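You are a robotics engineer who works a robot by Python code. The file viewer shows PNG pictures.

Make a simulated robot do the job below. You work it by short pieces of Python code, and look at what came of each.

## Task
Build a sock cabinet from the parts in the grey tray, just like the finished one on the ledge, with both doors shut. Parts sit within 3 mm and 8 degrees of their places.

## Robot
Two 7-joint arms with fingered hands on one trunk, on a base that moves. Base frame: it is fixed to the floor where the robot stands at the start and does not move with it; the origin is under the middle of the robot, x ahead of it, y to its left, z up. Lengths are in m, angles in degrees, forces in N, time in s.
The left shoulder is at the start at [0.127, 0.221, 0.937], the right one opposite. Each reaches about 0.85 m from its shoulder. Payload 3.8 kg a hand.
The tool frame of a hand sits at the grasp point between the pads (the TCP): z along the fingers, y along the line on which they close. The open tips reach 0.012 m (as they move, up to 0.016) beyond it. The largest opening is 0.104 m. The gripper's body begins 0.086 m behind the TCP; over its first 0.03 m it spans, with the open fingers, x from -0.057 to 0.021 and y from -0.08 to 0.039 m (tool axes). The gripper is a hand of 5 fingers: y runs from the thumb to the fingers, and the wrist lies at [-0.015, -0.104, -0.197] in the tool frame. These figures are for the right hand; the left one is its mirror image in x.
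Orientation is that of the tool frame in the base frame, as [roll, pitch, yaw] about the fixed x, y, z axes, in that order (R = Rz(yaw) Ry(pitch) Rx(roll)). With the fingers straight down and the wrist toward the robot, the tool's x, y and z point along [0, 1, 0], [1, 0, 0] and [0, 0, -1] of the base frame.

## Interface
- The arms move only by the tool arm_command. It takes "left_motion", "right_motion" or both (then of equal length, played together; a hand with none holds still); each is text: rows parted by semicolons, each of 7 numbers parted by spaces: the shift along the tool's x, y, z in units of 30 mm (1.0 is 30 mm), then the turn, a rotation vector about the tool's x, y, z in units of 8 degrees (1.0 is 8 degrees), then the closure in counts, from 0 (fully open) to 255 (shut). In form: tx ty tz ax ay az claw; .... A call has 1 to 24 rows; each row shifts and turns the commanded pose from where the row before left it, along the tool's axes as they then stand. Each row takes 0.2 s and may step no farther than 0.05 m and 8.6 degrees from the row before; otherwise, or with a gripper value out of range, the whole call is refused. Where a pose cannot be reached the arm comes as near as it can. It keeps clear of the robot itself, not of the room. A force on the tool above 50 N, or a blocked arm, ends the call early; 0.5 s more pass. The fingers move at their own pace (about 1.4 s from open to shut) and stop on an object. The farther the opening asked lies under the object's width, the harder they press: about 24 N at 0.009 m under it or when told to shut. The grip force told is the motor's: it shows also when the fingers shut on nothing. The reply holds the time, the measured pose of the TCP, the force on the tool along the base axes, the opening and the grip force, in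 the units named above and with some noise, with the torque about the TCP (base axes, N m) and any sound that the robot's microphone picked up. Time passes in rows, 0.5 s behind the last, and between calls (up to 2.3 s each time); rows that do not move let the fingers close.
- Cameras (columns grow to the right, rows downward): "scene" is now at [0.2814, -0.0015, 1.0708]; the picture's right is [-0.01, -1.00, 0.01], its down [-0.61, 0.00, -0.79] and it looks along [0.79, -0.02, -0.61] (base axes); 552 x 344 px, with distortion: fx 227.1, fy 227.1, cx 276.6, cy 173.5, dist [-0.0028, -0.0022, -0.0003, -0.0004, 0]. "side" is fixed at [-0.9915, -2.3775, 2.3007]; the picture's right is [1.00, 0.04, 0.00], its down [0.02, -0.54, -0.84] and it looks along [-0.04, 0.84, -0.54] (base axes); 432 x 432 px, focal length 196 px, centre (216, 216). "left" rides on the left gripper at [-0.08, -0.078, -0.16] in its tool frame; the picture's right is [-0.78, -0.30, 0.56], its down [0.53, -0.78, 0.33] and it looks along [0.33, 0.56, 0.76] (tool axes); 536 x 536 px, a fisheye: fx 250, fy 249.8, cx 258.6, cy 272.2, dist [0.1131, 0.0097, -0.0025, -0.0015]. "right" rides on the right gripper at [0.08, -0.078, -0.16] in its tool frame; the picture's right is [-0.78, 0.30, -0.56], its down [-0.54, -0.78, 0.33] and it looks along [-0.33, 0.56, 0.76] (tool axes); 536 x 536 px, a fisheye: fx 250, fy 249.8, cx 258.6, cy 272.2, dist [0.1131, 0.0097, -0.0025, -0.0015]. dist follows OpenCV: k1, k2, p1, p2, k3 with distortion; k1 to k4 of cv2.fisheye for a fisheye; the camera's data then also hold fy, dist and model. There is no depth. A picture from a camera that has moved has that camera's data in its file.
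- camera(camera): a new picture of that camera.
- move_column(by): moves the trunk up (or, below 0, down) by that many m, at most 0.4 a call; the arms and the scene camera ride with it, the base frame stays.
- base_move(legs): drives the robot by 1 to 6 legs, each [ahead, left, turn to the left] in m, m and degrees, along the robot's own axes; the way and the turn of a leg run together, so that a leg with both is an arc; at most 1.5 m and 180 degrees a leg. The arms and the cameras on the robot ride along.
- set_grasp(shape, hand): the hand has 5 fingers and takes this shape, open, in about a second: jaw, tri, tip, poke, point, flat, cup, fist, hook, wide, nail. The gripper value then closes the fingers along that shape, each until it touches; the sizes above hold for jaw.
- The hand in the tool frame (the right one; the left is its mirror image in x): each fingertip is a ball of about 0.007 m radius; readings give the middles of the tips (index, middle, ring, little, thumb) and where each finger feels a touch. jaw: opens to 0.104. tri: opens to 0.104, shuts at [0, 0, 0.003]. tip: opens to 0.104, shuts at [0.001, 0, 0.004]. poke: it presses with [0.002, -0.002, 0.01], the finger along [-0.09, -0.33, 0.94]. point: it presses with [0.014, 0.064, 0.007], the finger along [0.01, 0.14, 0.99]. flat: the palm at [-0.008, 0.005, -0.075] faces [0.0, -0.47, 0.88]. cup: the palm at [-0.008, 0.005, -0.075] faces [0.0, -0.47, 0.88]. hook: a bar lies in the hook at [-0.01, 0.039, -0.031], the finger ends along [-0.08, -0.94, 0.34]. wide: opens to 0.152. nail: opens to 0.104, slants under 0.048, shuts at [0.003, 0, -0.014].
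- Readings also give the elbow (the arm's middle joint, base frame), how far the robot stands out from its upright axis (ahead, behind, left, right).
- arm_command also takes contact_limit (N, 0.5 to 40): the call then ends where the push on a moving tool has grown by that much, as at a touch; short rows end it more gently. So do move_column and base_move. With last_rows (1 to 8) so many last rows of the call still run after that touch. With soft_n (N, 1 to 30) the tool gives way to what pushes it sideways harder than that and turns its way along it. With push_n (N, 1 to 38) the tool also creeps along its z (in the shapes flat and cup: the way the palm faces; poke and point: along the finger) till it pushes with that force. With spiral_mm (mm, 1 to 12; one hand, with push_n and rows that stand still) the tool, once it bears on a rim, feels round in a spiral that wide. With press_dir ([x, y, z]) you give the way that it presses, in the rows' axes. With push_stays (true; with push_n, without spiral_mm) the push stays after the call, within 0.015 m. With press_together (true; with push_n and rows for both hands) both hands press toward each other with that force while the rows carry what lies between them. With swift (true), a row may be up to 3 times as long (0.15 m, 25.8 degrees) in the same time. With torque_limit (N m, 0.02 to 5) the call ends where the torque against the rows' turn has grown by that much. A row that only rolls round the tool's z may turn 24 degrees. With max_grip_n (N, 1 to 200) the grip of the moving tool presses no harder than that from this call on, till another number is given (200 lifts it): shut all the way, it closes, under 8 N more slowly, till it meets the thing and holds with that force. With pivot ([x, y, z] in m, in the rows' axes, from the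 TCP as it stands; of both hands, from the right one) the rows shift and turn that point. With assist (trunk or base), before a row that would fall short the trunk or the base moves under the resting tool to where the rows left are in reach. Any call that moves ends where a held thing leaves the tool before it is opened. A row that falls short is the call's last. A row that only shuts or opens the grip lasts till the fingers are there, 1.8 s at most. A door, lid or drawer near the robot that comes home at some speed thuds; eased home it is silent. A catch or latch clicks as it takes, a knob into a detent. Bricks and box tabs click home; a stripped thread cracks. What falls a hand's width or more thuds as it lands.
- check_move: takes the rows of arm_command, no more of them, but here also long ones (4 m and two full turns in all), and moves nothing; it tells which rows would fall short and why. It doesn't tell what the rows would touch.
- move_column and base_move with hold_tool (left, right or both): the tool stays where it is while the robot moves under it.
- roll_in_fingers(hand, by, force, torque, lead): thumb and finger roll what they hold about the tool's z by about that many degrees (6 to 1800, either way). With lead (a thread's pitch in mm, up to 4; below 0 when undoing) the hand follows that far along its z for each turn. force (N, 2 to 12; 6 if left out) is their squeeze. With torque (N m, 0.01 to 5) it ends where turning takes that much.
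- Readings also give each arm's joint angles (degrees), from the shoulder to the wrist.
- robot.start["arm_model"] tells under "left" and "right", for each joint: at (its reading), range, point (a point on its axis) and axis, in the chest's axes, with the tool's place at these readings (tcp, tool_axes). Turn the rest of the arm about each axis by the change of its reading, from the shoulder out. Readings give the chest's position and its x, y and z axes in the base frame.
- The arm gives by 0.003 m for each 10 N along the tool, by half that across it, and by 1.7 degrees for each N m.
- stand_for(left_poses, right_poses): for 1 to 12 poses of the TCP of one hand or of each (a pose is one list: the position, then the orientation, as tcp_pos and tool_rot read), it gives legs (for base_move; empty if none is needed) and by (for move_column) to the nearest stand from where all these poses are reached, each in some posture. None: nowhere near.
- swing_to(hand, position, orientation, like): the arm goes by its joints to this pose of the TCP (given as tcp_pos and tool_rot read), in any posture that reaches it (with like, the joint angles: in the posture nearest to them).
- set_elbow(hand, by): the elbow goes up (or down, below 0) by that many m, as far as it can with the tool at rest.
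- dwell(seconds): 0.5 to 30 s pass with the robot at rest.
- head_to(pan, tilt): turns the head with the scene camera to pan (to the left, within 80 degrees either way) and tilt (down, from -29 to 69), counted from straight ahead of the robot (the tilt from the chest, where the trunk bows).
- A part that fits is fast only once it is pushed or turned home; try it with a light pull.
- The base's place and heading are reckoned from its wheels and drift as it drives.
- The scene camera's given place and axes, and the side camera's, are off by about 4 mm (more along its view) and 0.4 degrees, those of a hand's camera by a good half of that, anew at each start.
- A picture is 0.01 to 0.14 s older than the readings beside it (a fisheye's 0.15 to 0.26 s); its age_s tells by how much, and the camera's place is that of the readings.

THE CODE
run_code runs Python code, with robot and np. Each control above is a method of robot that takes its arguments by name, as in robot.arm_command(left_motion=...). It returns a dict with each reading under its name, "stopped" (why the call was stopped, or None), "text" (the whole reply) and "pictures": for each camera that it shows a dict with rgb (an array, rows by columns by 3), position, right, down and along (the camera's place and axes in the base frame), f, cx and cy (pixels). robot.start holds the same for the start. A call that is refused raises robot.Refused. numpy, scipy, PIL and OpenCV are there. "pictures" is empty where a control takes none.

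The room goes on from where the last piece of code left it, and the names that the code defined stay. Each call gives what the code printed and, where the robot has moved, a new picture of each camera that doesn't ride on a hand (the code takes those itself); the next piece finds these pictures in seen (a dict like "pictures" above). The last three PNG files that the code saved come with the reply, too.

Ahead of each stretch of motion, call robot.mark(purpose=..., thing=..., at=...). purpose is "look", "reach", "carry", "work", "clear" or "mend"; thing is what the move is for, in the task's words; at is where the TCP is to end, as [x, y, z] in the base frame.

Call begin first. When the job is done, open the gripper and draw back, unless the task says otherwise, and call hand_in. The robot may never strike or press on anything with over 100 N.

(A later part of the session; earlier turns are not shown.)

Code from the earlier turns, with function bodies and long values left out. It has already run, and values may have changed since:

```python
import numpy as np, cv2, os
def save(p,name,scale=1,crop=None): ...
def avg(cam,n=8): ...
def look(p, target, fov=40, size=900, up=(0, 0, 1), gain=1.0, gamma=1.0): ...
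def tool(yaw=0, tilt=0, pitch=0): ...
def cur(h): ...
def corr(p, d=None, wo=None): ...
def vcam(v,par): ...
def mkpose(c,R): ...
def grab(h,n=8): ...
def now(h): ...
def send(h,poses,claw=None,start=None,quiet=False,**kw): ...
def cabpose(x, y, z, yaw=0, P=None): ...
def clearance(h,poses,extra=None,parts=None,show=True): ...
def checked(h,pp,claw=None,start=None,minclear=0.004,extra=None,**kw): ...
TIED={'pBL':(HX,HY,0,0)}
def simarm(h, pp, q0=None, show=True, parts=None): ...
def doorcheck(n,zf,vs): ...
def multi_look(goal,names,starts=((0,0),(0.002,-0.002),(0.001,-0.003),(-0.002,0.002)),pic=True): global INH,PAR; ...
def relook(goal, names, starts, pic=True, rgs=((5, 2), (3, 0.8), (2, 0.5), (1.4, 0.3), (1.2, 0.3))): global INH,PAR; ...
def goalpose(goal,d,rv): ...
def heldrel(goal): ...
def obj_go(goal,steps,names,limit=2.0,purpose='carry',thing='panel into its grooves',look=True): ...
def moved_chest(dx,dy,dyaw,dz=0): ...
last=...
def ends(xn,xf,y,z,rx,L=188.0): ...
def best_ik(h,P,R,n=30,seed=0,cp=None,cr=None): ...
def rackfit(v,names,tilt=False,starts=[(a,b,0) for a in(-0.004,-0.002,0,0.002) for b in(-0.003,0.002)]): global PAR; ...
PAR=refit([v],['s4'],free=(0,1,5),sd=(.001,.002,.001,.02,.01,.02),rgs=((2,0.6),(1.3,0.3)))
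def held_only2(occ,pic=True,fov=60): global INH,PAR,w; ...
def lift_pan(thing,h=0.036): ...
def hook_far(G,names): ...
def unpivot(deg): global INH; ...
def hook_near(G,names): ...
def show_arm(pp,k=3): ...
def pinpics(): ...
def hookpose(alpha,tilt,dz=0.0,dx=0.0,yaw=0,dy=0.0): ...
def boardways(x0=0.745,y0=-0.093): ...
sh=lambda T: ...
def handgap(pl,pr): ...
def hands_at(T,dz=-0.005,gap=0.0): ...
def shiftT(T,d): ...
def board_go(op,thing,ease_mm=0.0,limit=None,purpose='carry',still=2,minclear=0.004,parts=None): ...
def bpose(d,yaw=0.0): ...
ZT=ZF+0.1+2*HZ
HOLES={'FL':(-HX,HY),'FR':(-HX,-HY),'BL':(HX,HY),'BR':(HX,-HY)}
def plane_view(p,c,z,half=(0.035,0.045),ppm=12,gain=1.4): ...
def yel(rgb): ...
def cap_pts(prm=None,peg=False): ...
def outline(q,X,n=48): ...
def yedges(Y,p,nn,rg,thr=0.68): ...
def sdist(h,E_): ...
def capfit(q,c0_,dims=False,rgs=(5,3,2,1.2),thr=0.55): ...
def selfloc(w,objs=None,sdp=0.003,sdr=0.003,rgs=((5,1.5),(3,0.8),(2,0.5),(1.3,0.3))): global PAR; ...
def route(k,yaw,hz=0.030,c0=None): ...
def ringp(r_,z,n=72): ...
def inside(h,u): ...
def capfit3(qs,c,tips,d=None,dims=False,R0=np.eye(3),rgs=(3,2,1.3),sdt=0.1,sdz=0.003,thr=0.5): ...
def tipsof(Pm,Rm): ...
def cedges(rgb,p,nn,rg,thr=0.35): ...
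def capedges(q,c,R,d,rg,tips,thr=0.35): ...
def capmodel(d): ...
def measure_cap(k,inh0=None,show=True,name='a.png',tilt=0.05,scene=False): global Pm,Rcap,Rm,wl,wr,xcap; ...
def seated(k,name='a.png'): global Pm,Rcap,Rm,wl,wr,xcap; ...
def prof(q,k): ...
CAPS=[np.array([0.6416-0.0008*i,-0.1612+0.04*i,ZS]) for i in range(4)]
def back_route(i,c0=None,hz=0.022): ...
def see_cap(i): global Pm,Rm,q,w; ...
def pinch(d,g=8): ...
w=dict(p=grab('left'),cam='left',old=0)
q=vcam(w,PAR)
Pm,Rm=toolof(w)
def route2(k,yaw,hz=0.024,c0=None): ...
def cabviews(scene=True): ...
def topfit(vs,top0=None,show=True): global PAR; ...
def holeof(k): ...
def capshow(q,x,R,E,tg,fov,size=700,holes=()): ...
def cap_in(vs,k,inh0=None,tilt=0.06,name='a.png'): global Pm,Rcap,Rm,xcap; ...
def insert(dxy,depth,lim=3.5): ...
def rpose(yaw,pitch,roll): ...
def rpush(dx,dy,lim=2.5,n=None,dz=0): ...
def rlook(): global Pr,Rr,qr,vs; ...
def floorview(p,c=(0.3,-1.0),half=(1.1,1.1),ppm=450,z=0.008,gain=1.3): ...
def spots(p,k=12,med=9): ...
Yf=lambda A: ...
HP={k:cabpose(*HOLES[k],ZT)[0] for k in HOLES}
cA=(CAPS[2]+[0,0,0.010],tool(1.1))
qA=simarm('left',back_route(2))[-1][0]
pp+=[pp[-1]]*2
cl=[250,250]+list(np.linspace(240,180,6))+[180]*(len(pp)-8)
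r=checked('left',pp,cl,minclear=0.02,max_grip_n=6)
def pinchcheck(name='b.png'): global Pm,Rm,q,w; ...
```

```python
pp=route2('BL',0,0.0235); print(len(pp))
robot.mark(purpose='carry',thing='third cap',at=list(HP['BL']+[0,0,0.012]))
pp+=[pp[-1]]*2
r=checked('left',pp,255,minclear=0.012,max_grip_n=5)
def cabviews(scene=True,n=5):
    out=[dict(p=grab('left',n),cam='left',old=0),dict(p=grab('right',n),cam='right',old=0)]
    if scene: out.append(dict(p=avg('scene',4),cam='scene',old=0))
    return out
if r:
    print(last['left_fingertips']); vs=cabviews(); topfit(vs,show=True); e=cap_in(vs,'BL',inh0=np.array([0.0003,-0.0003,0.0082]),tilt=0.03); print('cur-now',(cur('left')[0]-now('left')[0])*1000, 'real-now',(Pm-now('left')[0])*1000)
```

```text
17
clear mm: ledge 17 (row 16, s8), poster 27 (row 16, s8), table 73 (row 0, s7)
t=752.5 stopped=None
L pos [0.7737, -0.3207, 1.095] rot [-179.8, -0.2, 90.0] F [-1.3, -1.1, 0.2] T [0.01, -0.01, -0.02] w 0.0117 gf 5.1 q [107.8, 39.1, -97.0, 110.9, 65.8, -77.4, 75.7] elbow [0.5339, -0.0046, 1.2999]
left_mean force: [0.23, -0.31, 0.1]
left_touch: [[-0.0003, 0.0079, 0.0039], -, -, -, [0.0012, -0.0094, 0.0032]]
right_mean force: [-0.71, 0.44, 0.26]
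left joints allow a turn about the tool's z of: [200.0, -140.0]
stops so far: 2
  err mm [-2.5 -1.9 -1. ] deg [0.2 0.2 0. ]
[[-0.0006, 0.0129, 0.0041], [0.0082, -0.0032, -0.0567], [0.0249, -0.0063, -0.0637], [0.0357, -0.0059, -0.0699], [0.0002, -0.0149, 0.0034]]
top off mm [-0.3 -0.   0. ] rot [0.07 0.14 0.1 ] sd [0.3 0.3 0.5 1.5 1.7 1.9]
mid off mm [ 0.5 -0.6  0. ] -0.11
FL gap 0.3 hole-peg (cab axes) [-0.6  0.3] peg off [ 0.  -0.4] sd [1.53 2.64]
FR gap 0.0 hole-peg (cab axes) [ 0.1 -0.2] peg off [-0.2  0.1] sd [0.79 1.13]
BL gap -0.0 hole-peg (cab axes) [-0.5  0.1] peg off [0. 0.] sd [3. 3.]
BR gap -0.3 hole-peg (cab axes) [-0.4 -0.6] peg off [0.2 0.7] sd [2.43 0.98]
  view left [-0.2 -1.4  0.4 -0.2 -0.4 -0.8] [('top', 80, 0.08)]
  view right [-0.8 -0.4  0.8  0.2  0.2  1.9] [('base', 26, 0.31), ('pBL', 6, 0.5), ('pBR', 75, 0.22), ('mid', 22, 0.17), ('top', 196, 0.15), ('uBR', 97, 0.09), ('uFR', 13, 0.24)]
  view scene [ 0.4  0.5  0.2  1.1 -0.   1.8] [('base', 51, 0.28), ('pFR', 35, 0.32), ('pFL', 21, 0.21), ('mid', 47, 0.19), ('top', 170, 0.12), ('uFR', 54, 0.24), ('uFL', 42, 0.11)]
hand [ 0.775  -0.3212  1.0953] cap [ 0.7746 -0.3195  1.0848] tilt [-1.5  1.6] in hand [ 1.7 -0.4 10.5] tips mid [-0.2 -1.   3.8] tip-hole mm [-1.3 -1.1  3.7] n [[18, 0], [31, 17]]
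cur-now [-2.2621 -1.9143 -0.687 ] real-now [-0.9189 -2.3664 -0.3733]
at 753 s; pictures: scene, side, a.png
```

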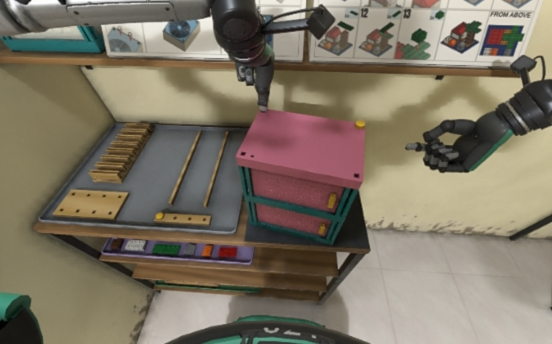

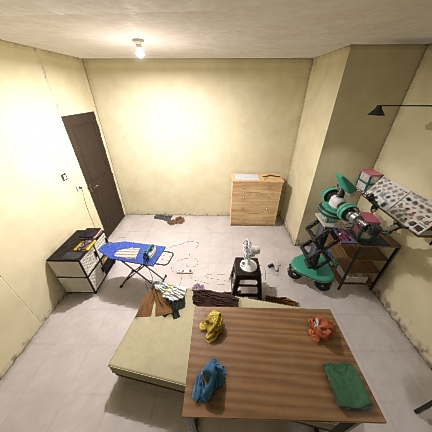

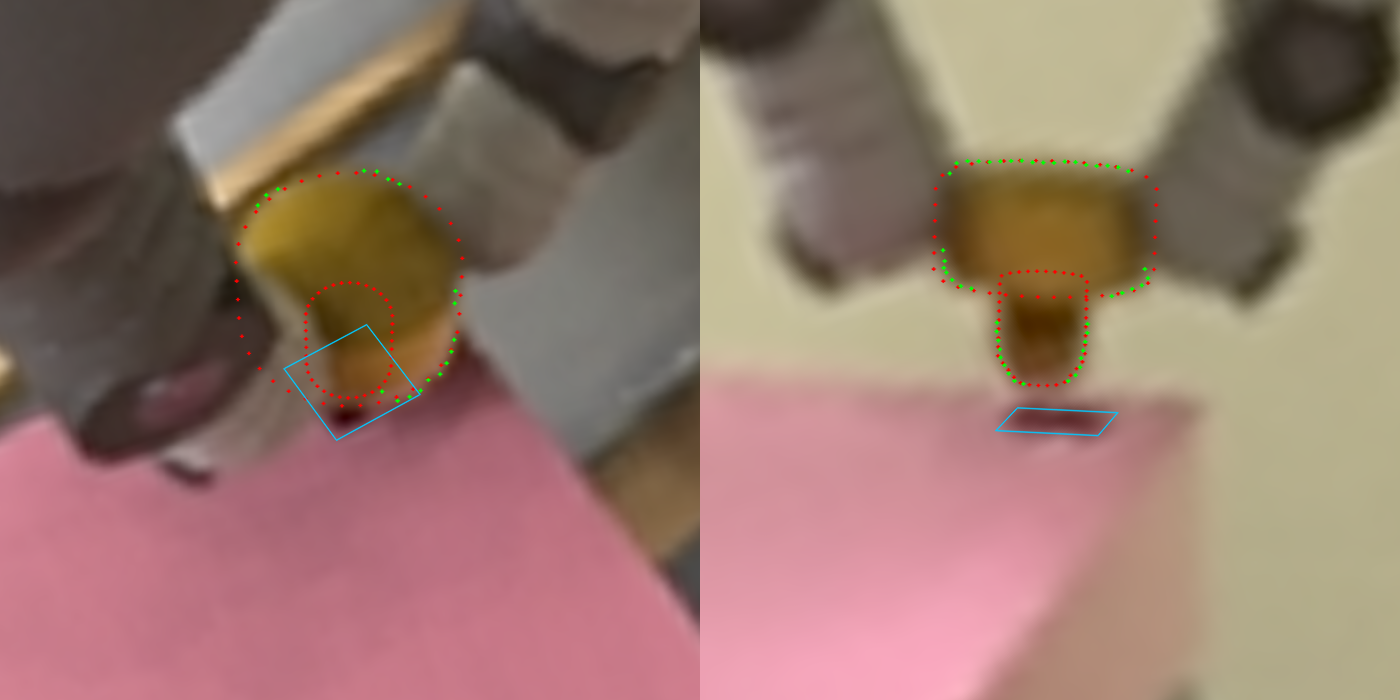

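```python
c0=now('left')
pp=[(c0[0]+[0.0002,0.0002,-z],c0[1]) for z in (0.0008,0.0018,0.0024,0.0024,0.0024)]
send('left',pp,255,start=c0,contact_limit=2.5)
vs=cabviews(False,4); topfit(vs,show=False); e=cap_in(vs,'BL',inh0=np.array([0.0015,-0.0003,0.010]),tilt=0.03); lag=cur('left')[0]-now('left')[0]; print('lag',lag*1000)
if np.abs(e[:2]).max()<0.0022 and not last['stopped']:
    insert(-e[:2]+0.4*lag[:2],e[2]+0.0075,lim=2.5)
    vs=cabviews(False,4); topfit(vs,show=False); e=cap_in(vs,'BL',inh0=np.array([0.0015,-0.0003,0.010]),tilt=0.03,name='b.png')
```

```text
t=753.7 stopped=None
L pos [0.7758, -0.318, 1.0936] rot [-179.8, -0.1, 90.0] F [-0.1, -0.2, 0.8] T [-0.02, 0.01, -0.02] w 0.0117 gf 5.2 q [107.5, 39.1, -97.1, 110.7, 65.5, -77.1, 75.6] elbow [0.5341, -0.0042, 1.2943]
left_mean force: [-0.22, -0.35, -0.23]
left_touch: [[0.0004, 0.008, 0.0039], -, -, -, [0.0008, -0.0093, 0.0023]]
right_mean force: [-0.07, 0.27, 0.12]
left joints allow a turn about the tool's z of: [200.0, -140.0]
stops so far: 2
  err mm [-0.4  0.6  0.3] deg [ 0.09  0.18 -0.01]
top off mm [-0.9  0.1 -0.2] rot [0.14 0.13 0.12] sd [0.4 1.  0.9 1.9 2.  2.4]
mid off mm [ 0.6 -0.7  0. ] -0.12
FL gap 0.2 hole-peg (cab axes) [-1.1  0.4] peg off [ 0.  -0.4] sd [3. 3.]
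FR gap -0.3 hole-peg (cab axes) [-0.4  0.3] peg off [-0.3 -0.3] sd [2.21 2.16]
BL gap -0.0 hole-peg (cab axes) [-1.1  0.3] peg off [0. 0.] sd [3. 3.]
BR gap -0.5 hole-peg (cab axes) [-0.6 -0.5] peg off [-0.1  0.8] sd [2.43 1.  ]
hand [ 0.776  -0.3195  1.0932] cap [ 0.7757 -0.3176  1.0826] tilt [0.9 1.9] in hand [ 1.9 -0.3 10.6] tips mid [-0.2 -1.   3.8] tip-hole mm [0.2 0.9 1.5] n [[21, 0], [31, 13]]
lag [-0.1561  0.6012  0.5835]
t=755.7 stopped=None
L pos [0.7768, -0.3183, 1.0849] rot [-179.8, -0.1, 90.0] F [-0.1, 0.3, 1.2] T [0.0, 0.02, 0.0] w 0.0119 gf 4.9 q [106.6, 39.2, -97.6, 110.9, 64.3, -76.5, 76.1] elbow [0.5396, -0.0029, 1.2917]
left_mean force: [-0.57, -0.41, 1.48]
left_touch: [[-0.0008, 0.0082, 0.0048], -, -, -, [-0.0001, -0.0103, 0.004]]
right_mean force: [-0.38, 0.06, 0.37]
left joints allow a turn about the tool's z of: [200.0, -140.0]
stops so far: 2
  err mm [1.1 1.  0.9] deg [0.08 0.18 0.02]
top off mm [-0.5  0.2  0.2] rot [0.14 0.17 0.09] sd [0.4 1.  0.9 2.  2.  2.4]
mid off mm [ 0.6 -0.4  0. ] -0.19
FL gap 0.6 hole-peg (cab axes) [-0.8  0.5] peg off [ 0.  -0.4] sd [3. 3.]
FR gap 0.1 hole-peg (cab axes) [-0.3  0.4] peg off [-0.1 -0.3] sd [2.21 2.14]
BL gap 0.2 hole-peg (cab axes) [-0.7  0.4] peg off [0. 0.] sd [3. 3.]
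BR gap -0.3 hole-peg (cab axes) [-0.1 -1.1] peg off [-0.3  1.5] sd [2.44 1.  ]
hand [ 0.7765 -0.3194  1.0845] cap [ 0.7764 -0.3176  1.0737] tilt [-0.3  2.1] in hand [ 1.8 -0.1 10.8] tips mid [-0.2 -1.   3.8] tip-hole mm [ 0.5  0.7 -7.6] n [[18, 0], [27, 0]]
at 756 s; pictures: scene, side, a.png, b.png
```

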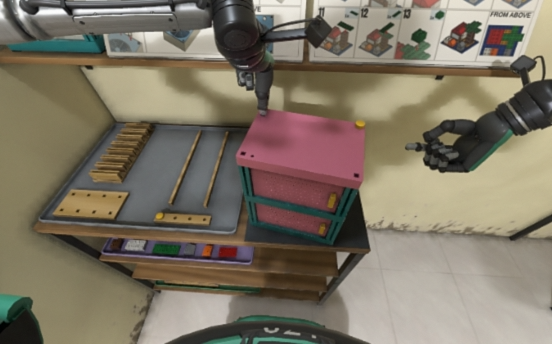

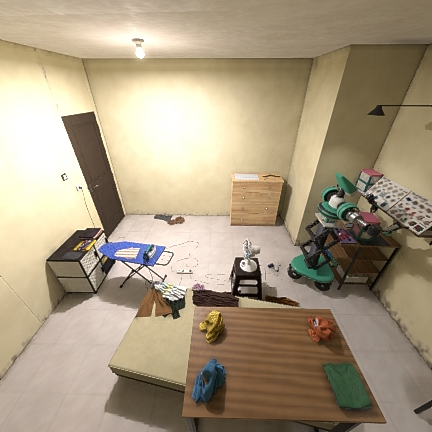

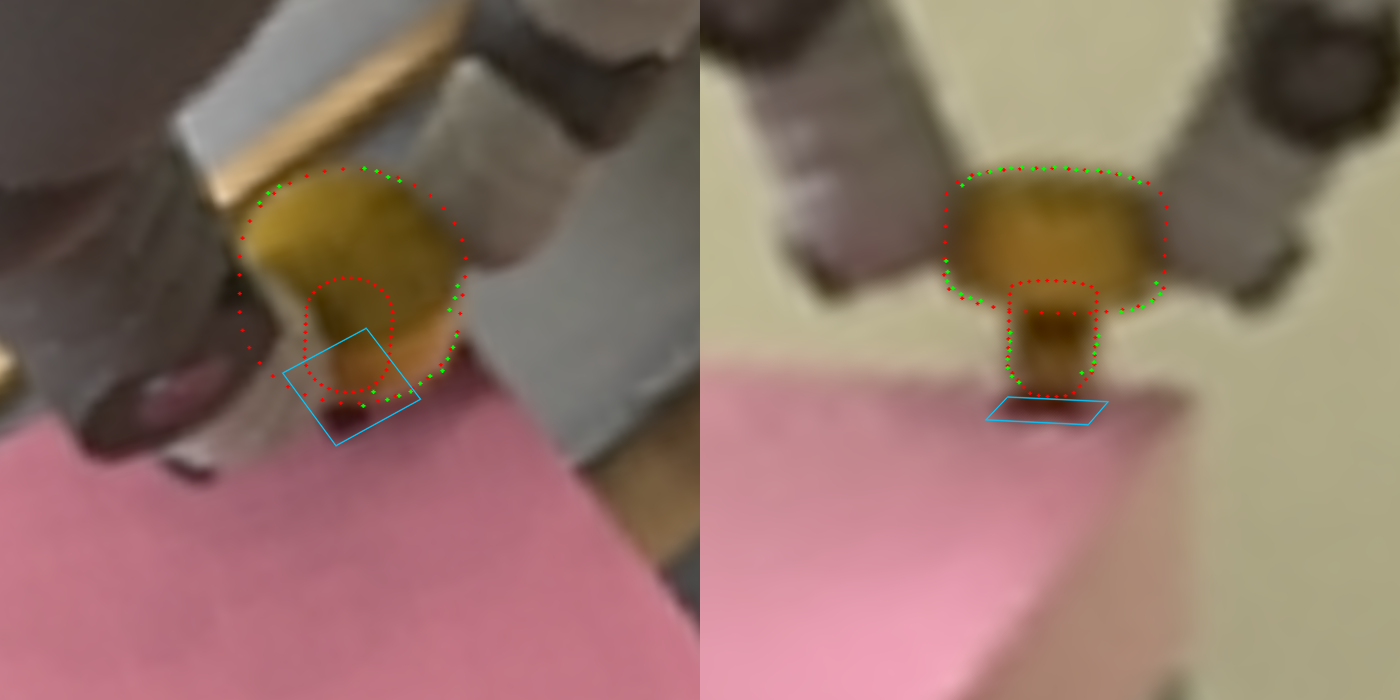

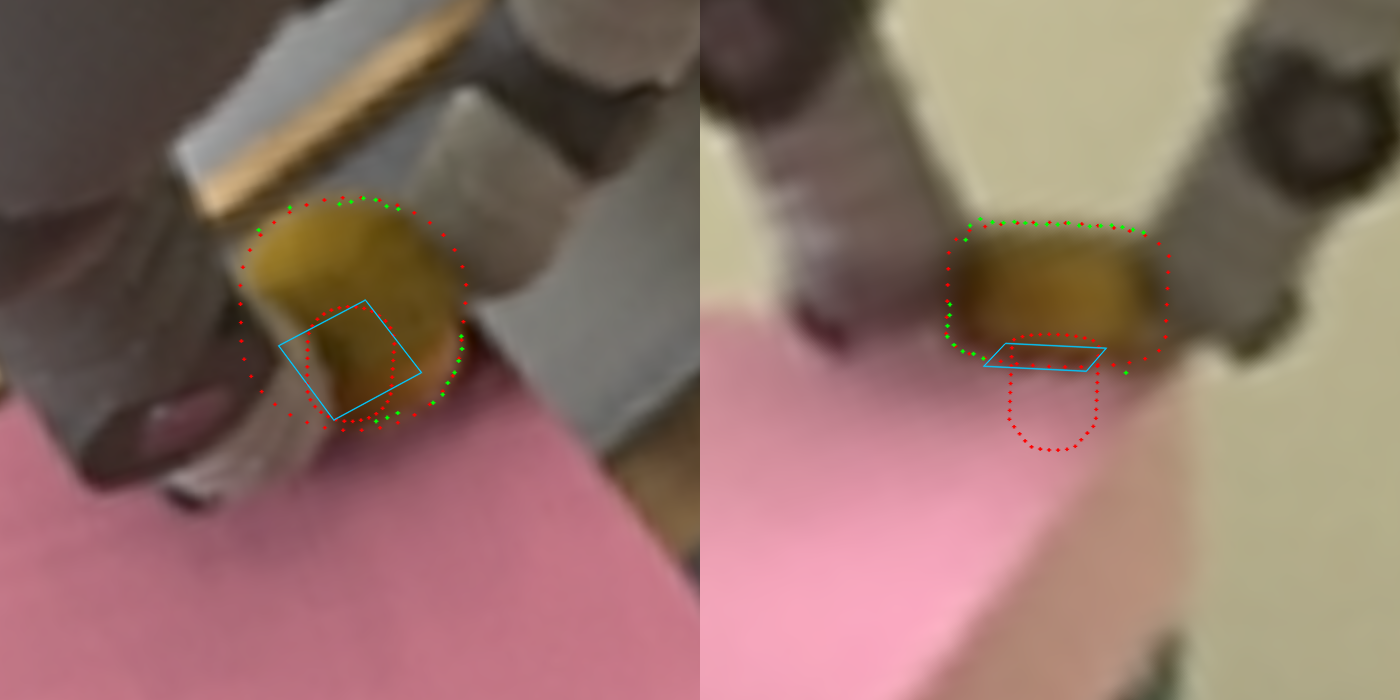

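```python
robot.mark(purpose='work',thing='third cap',at=list(HP['BL']+[0,0,0.011]))
c0=now('left')
pp=[(c0[0]+[0,0,-z],c0[1]) for z in (0.001,0.002,0.003,0.004,0.004,0.004)]
send('left',pp,255,start=c0,contact_limit=8)
vs=cabviews(False,4); topfit(vs,show=False); e=cap_in(vs,'BL',inh0=np.array([0.0015,-0.0003,0.010]),tilt=0.03,name='b.png')
```

```text
t=757.1 stopped=None
L pos [0.7781, -0.3194, 1.0816] rot [-179.8, 0.1, 90.1] F [-1.0, 0.3, 7.1] T [-0.02, 0.13, -0.02] w 0.0118 gf 5.3 q [106.4, 39.1, -97.5, 110.8, 64.2, -76.4, 76.2] elbow [0.5368, -0.0057, 1.2923]
left_mean force: [-0.59, 0.61, 7.61]
left_touch: [[0.0008, 0.008, 0.0043], -, -, -, [-0.0022, -0.0135, 0.0094]]
right_mean force: [-0.08, 0.14, -0.1]
left joints allow a turn about the tool's z of: [200.0, -130.0]
stops so far: 2
  err mm [ 2.1 -0.3  1.6] deg [-0.08  0.18  0.09]
top off mm [-0.3  0.2 -0.1] rot [0.05 0.2  0.12] sd [0.4 1.  0.9 2.  2.  2.4]
mid off mm [ 0.8 -0.6  0. ] -0.18
FL gap 0.2 hole-peg (cab axes) [-0.6  0.4] peg off [ 0.  -0.4] sd [3. 3.]
FR gap 0.0 hole-peg (cab axes) [-0.2  0.1] peg off [ 0. -0.] sd [2.23 2.15]
BL gap -0.2 hole-peg (cab axes) [-0.6  0.3] peg off [0. 0.] sd [3. 3.]
BR gap -0.4 hole-peg (cab axes) [-0.2 -1.1] peg off [0.  1.4] sd [2.46 1.01]
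hand [ 0.7758 -0.3203  1.0832] cap [ 0.7762 -0.3176  1.0735] tilt [0.5 0.6] in hand [2.7 0.4 9.7] tips mid [-0.8 -1.5  2.8] tip-hole mm [ 0.3  0.8 -7.4] n [[16, 0], [21, 0]]
at 757 s; pictures: scene, side, b.png
```

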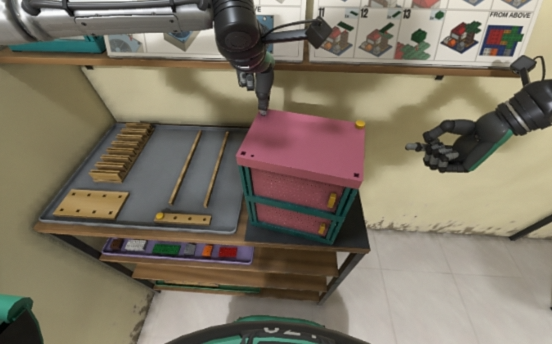

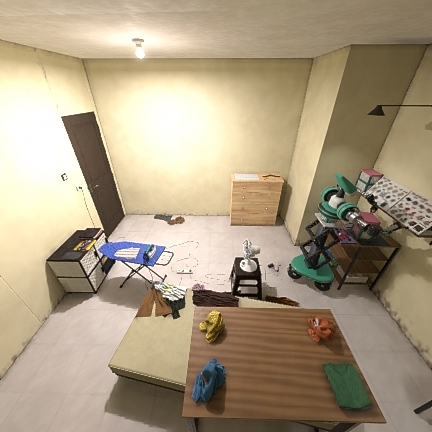

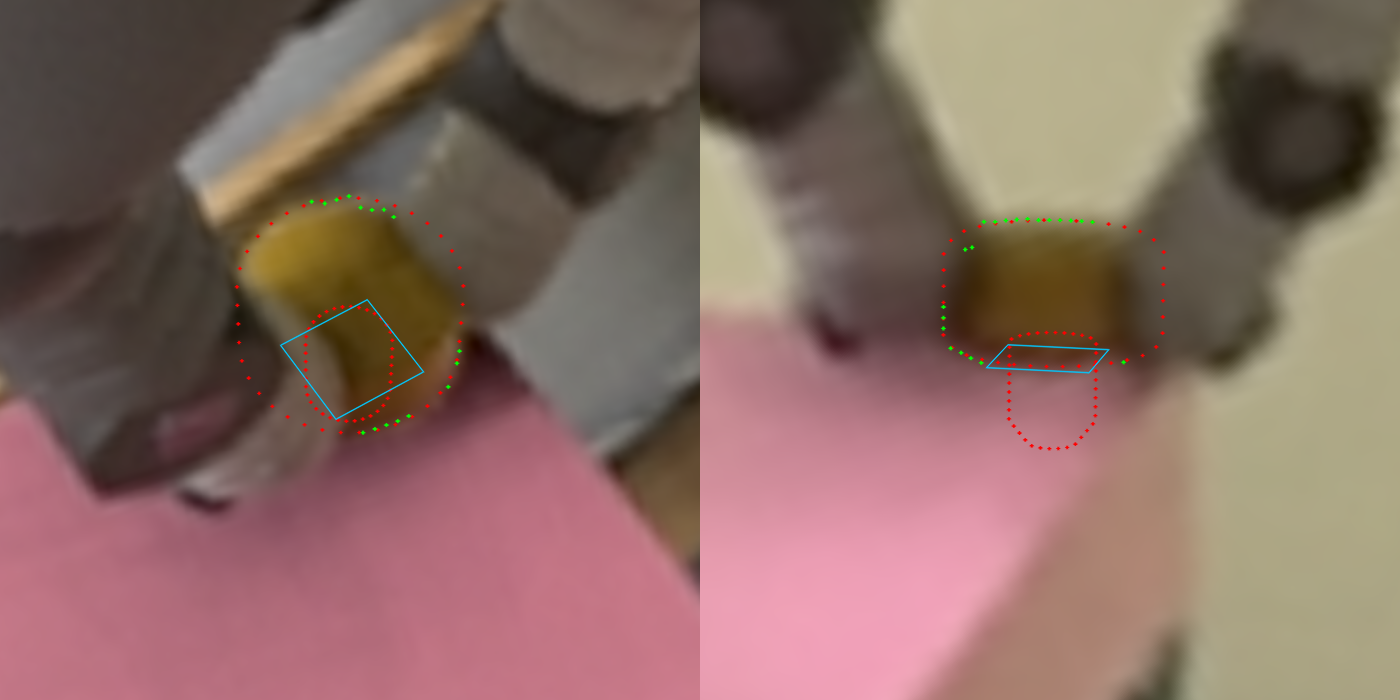

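```python
def release_press(dxy,up,down,lim=9):
    c0=now('left'); d3=np.r_[dxy,0]
    pp=[(c0[0]+d3*f+[0,0,z],c0[1]) for f,z in ((0,0.15*up),(0,0.2*up),(0,0.3*up),(0.2,0.6*up),(0.6,0.9*up),(1,up),(1,up))]
    send('left',pp,[200,190,190,190,190,225,245],start=c0,quiet=True)
    c1=pp[-1]; n=int(np.ceil(down/0.0012))
    p2=[(c1[0]+[0,0,-z],c1[1]) for z in np.linspace(0,down,n+1)[1:]]
    send('left',p2+[p2[-1]],245,start=c1,contact_limit=lim); print(last['left_fingertips'])
release_press([0.0004,0.0024],0.0175,0.0125)
vs=cabviews(False,4); topfit(vs,show=False); qr=vcam(vs[1],PAR); ql=vcam(vs[0],PAR); H=holeof('BL')[0]
save(np.hstack([look(ql,H+[0,0,0.005],16,700,gain=1.5,gamma=0.8)['rgb'],look(qr,H+[0,0,0.005],7.5,700,gain=1.5,gamma=0.8)['rgb']]),'a.png')
```

```text
t=763.4 stopped=None
L pos [0.7767, -0.3186, 1.0899] rot [179.8, 0.0, 90.3] F [0.7, 0.9, 7.5] T [-0.01, 0.02, 0.02] w 0.0058 gf 4.8 q [106.9, 39.3, -97.6, 110.8, 64.6, -76.5, 75.9] elbow [0.5366, -0.0024, 1.2987]
left_touch: [[-0.0008, 0.0052, 0.0077], -, -, -, [-0.0003, -0.0094, 0.009]]
left joints allow a turn about the tool's z of: [200.0, -140.0]
heard: snap
stops so far: 2
  err mm [ 0.3 -2.2  5. ] deg [ 0.02 -0.22  0.3 ]
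[[-0.0004, 0.0081, 0.0042], [0.0089, -0.0042, -0.0521], [0.0242, -0.0072, -0.0596], [0.0357, -0.0068, -0.0657], [-0.0001, -0.0091, 0.0017]]
top off mm [-0.5 -0.6 -0. ] rot [0.   0.12 0.23] sd [0.4 1.  0.9 2.  2.  2.5]
mid off mm [ 0.8 -0.6  0. ] -0.24
FL gap 0.1 hole-peg (cab axes) [-0.9 -0.5] peg off [ 0.  -0.4] sd [3. 3.]
FR gap 0.1 hole-peg (cab axes) [-0.  -0.5] peg off [-0.  -0.4] sd [2.23 2.17]
BL gap -0.1 hole-peg (cab axes) [-0.9 -0.4] peg off [0. 0.] sd [3. 3.]
BR gap -0.1 hole-peg (cab axes) [ 0.1 -1.2] peg off [-0.2  0.9] sd [2.46 1.02]
at 763 s; pictures: scene, side, a.png
```

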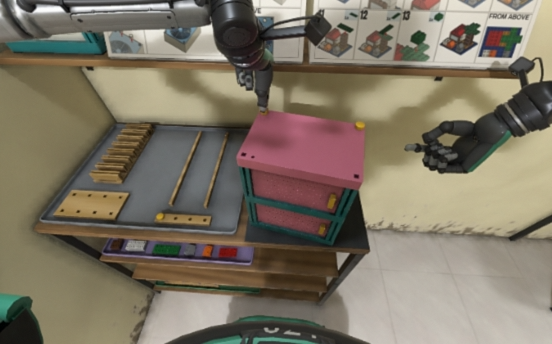

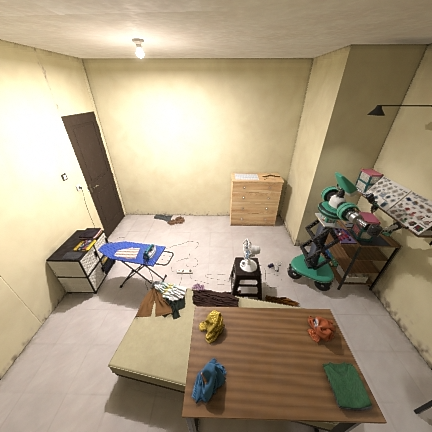

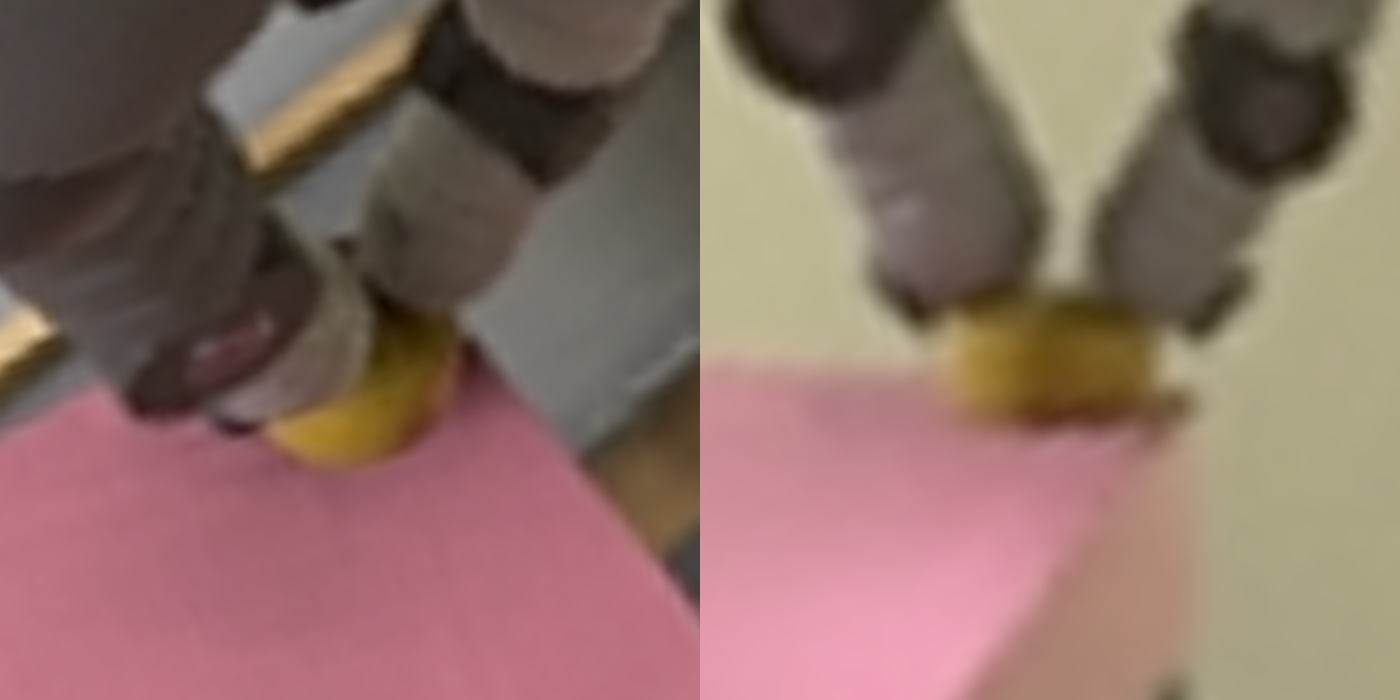

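```python
def liftoff():
    c0=now('left')
    pp=[(c0[0]+[0,0,z],c0[1]) for z in (0.001,0.002,0.003,0.004,0.006,0.010,0.016)]
    send('left',pp,[205,185,180,180,180,180,180],start=c0,quiet=True); print('after opening',last['left_grip_width'],last['left_grip_force'],last['left_ft_force'],last.get('left_touch'))
    return pp[-1]
robot.mark(purpose='clear',thing='third cap',at=list(HP['BL']+[0,0,0.035]))
c1=liftoff()
pp=back_route(3,c0=c1); print(len(pp)); pp+=[pp[-1]]*2
robot.mark(purpose='reach',thing='fourth cap',at=list(CAPS[3]+[0,0,0.009]))
r=checked('left',pp,180,start=c1,minclear=0.012)
if r:
    see_cap(3)
    vs=cabviews(True,4); topfit(vs,show=False)
    save(look(vcam(vs[1],PAR),cabpose(0,0,0.2)[0],42,900,gain=1.6,gamma=0.8)['rgb'],'b.png')
```

```text
after opening 0.0331 0.0 [-0.5, -0.3, -0.3] None
16
clear mm: ledge 23 (row 0, s8), poster 33 (row 0, s8), table 82 (row 15, s7)
t=769.0 stopped=None
L pos [0.6392, -0.0424, 0.8372] rot [-180.0, 0.2, 91.1] F [-0.2, 0.2, -0.9] T [0.01, 0.02, 0.0] w 0.0331 gf 0.1 q [83.3, 91.6, -120.5, 124.8, 21.5, -36.1, 72.3] elbow [0.3108, 0.1273, 1.2208]
left_mean force: [0.08, -0.04, 0.24]
right_mean force: [-0.03, -0.32, -0.11]
left joints allow a turn about the tool's z of: [10.0, -120.0]
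stops so far: 2
  err mm [ 0.  -1.2 -0.5] deg [-0.2 -0.  -0. ]
hand really at [ 0.6426 -0.043   0.8364] off reading [ 3.4 -0.6 -0.8] rot [ 0.06 -0.09 -0.07] sd [1.  0.7 0.7 1.7 2.6 2.5] [('pBL', 75, 0.17), ('pFL', 8, 0.33), ('s2', 20, 0.2), ('base', 58, 0.09)]
(array([ 0.6404, -0.0427,  0.009 ,  0.0072]), 24, 0.1766825021282084) expected [ 0.6392 -0.0412  0.8157] cur-now [ 0.5 -0.7 -0. ] real-now [ 3.9 -1.3 -0.8]
top off mm [-0.2  0.3 -0. ] rot [-0.01  0.07  0.11] sd [0.3 0.3 0.5 2.  1.8 2. ]
mid off mm [ 0.5 -0.4  0. ] -0.12
FL gap 0.0 hole-peg (cab axes) [-0.7  0.2] peg off [0.2 0. ] sd [1.53 2.63]
FR gap 0.1 hole-peg (cab axes) [-0.5  0.5] peg off [ 0.5 -0.3] sd [0.9  1.16]
BL gap -0.1 hole-peg (cab axes) [-0.4  0.5] peg off [0. 0.] sd [3. 3.]
BR gap -0.1 hole-peg (cab axes) [-0.1 -0.7] peg off [0.1 1.2] sd [2.41 0.98]
at 769 s; pictures: scene, side, a.png, b.png
```

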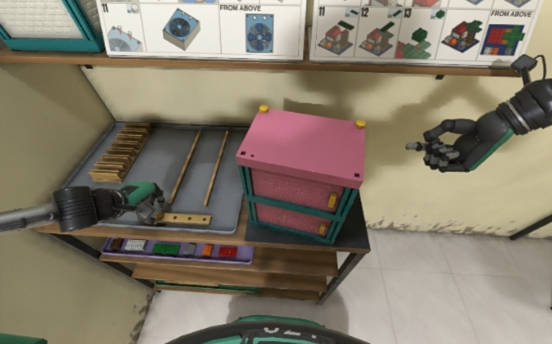

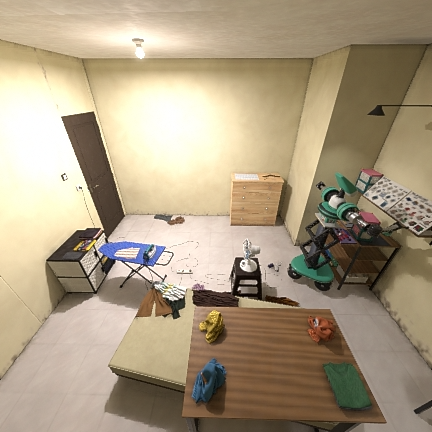

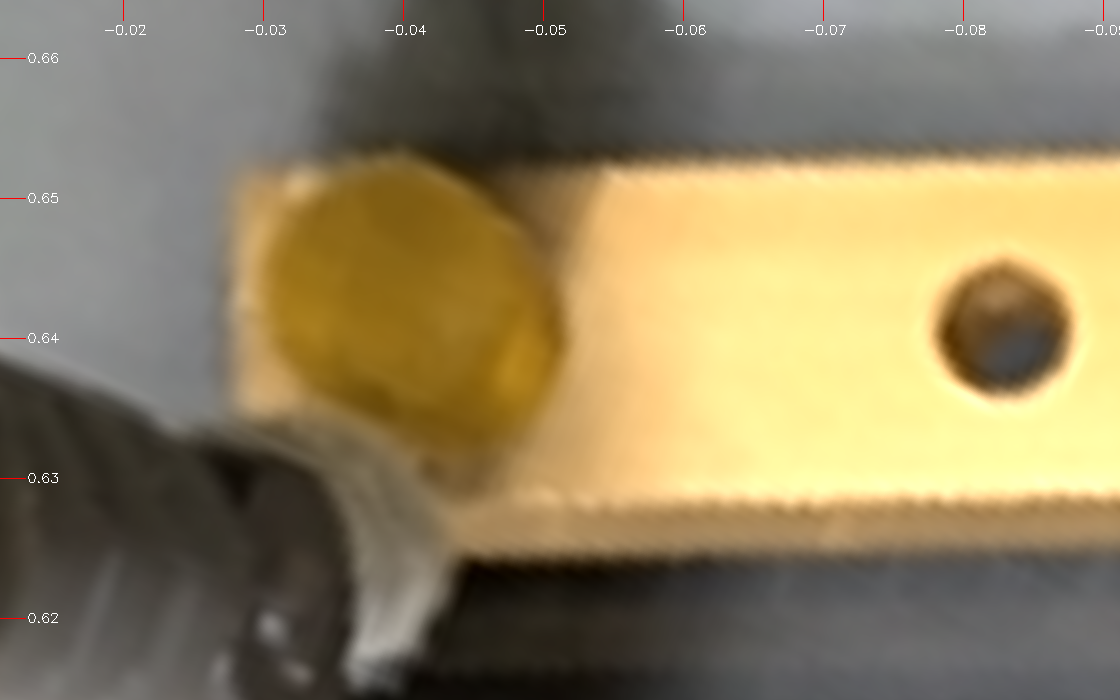

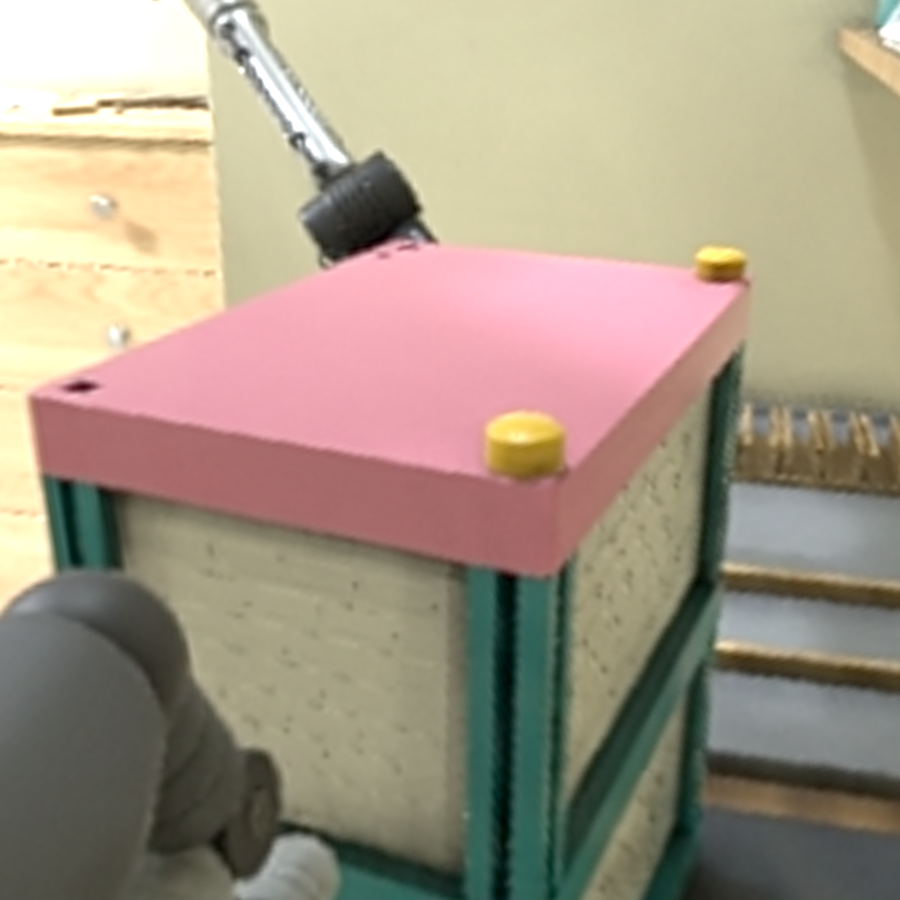

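```python
pinch([-0.0026,-0.0005,-0.0108],g=5); pinchcheck()
```

```text
t=772.1 stopped=None
L pos [0.6378, -0.043, 0.8272] rot [179.9, 0.0, 91.0] F [1.5, -0.4, 0.0] T [-0.01, 0.02, 0.0] w 0.0097 gf 4.8 q [82.1, 90.8, -121.3, 124.0, 18.4, -35.3, 75.2] elbow [0.3142, 0.1266, 1.221]
left_mean force: [1.06, 0.08, 0.56]
left_touch: [[0.0, 0.0092, 0.0052], -, -, -, [0.0008, -0.0088, 0.0043]]
right_mean force: [-0.09, 0.16, -0.07]
left joints allow a turn about the tool's z of: [10.0, -120.0]
stops so far: 2
  err mm [ 1.2 -1.2 -0.1] deg [ 0.01 -0.13 -0.07]
[[-0.0006, 0.014, 0.0049], [0.0089, -0.0028, -0.0534], [0.0249, -0.0077, -0.06], [0.0363, -0.0082, -0.0663], [-0.0004, -0.0146, 0.0032]]
in hand [array([-0.6, -0.4,  8.2]), array([-0.6, -0.4,  8.2]), array([ 0.1, -0.9,  8.2])] [21, 0]
at 772 s; pictures: scene, side, b.png
```

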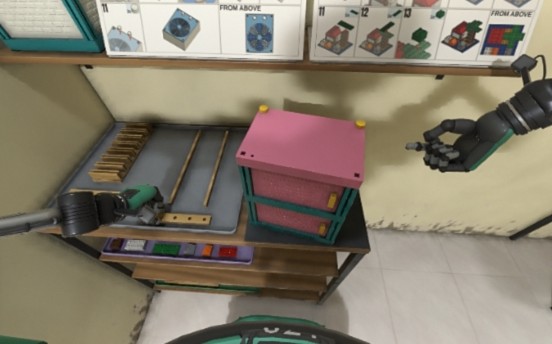

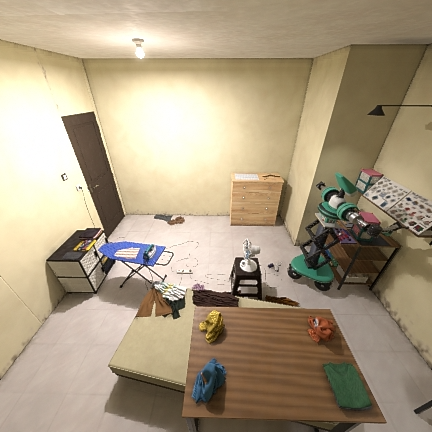

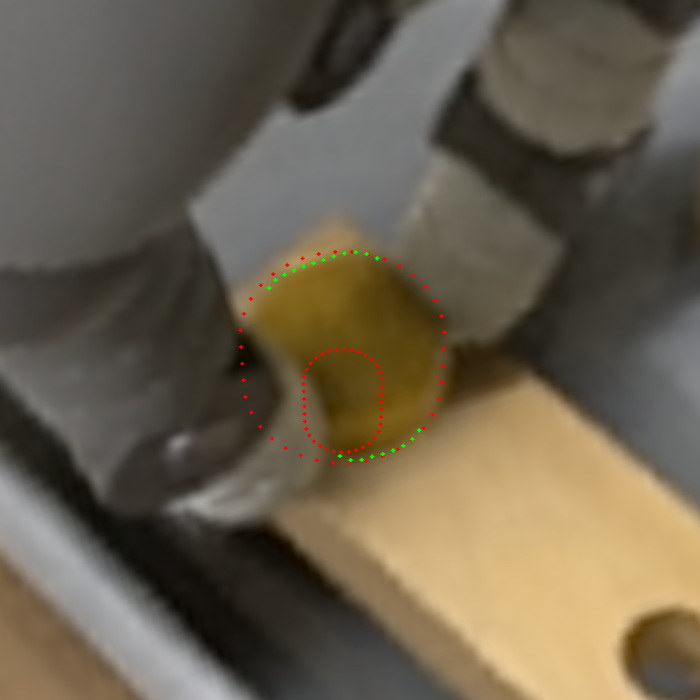

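```python
pp=route2('FL',-40,0.0235); print(len(pp)); o=simarm('left',pp); print([round(a[2]) for a in o])
robot.mark(purpose='carry',thing='fourth cap',at=list(HP['FL']+[0,0,0.012]))
pp+=[pp[-1]]*2
r=checked('left',pp,255,minclear=0.012,max_grip_n=5)
if r:
    print(last['left_fingertips']); vs=cabviews(); topfit(vs,show=True); e=cap_in(vs,'FL',inh0=np.array([0.0005,-0.0003,0.0100]),tilt=0.03); print('cur-now',(cur('left')[0]-now('left')[0])*1000, 'real-now',(Pm-now('left')[0])*1000)
```

```text
18
arm: max err 0.0000, least margin 8, end q [103.  64. -89. 136.  79. -63.  36.] elbow [0.45  0.084 1.265]
  links clear mm: wall 114 (row 7), table 193 (row 0), top 198 (row 17)
[20, 19, 18, 16, 12, 12, 12, 12, 12, 13, 14, 16, 16, 16, 13, 9, 9, 8]
clear mm: top 71 (row 17, s7), table 73 (row 0, s7), ledge 75 (row 11, s9)
t=776.3 stopped=None
L pos [0.6512, -0.2954, 1.0981] rot [-179.9, 0.1, 50.3] F [-0.5, 0.0, 0.1] T [0.03, 0.0, -0.04] w 0.0105 gf 5.4 q [104.6, 64.3, -90.6, 135.5, 79.5, -62.2, 36.4] elbow [0.4489, 0.0823, 1.2731]
left_mean force: [0.31, 0.0, -0.28]
left_touch: [[0.0007, 0.009, 0.005], -, -, -, [0.0005, -0.0094, 0.0026]]
right_mean force: [0.11, 0.08, -0.07]
left joints allow a turn about the tool's z of: [200.0, -170.0]
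stops so far: 2
  err mm [1.  0.7 2.1] deg [-0.01  0.14  0.3 ]
[[-0.001, 0.0131, 0.0047], [0.0091, -0.0022, -0.0567], [0.0253, -0.0054, -0.0635], [0.0364, -0.0062, -0.069], [-0.0004, -0.0146, 0.0032]]
top off mm [ 0.1  0.6 -0. ] rot [0.01 0.13 0.12] sd [0.3 0.3 0.4 1.4 1.6 1.5]
mid off mm [ 0.4 -0.5  0. ] 0.07
FL gap 0.1 hole-peg (cab axes) [-0.8 -0.2] peg off [0.7 0.6] sd [1.18 2.43]
FR gap 0.1 hole-peg (cab axes) [-0.1  0.4] peg off [0.4 0.1] sd [0.7  0.66]
BL gap -0.2 hole-peg (cab axes) [-0.2  0.7] peg off [0. 0.] sd [3. 3.]
BR gap -0.2 hole-peg (cab axes) [ 0.  -0.4] peg off [0.2 1.2] sd [2.44 0.99]
  view left [ 1.   0.3 -0.2  1.1 -1.8  0.9] [('base', 43, 0.12), ('pFR', 17, 0.31), ('pFL', 17, 0.19), ('mid', 33, 0.23), ('top', 144, 0.08), ('uFR', 37, 0.08), ('uFL', 8, 0.1)]
  view right [ 0.2  0.8  0.  -1.   0.6  1.7] [('base', 24, 0.17), ('pBR', 75, 0.17), ('mid', 27, 0.2), ('top', 192, 0.14), ('uBR', 99, 0.09), ('uFR', 13, 0.22)]
  view scene [ 0.1 -0.1  0.2 -0.2  0.2  0.8] [('base', 50, 0.28), ('pFR', 37, 0.23), ('pFL', 25, 0.33), ('mid', 43, 0.19), ('top', 137, 0.11), ('uFR', 52, 0.27), ('uFL', 29, 0.11)]
hand [ 0.6506 -0.2956  1.0978] cap [ 0.6519 -0.2944  1.0872] tilt [ 0.8 -2.4] in hand [ 1.7  0.2 10.6] tips mid [-0.7 -0.7  4. ] tip-hole mm [2.1 1.4 5.9] n [[23, 0], [3, 21]]
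cur-now [0.7585 0.4179 1.5938] real-now [0.1845 0.2322 1.2928]
at 776 s; pictures: scene, side, a.png
```

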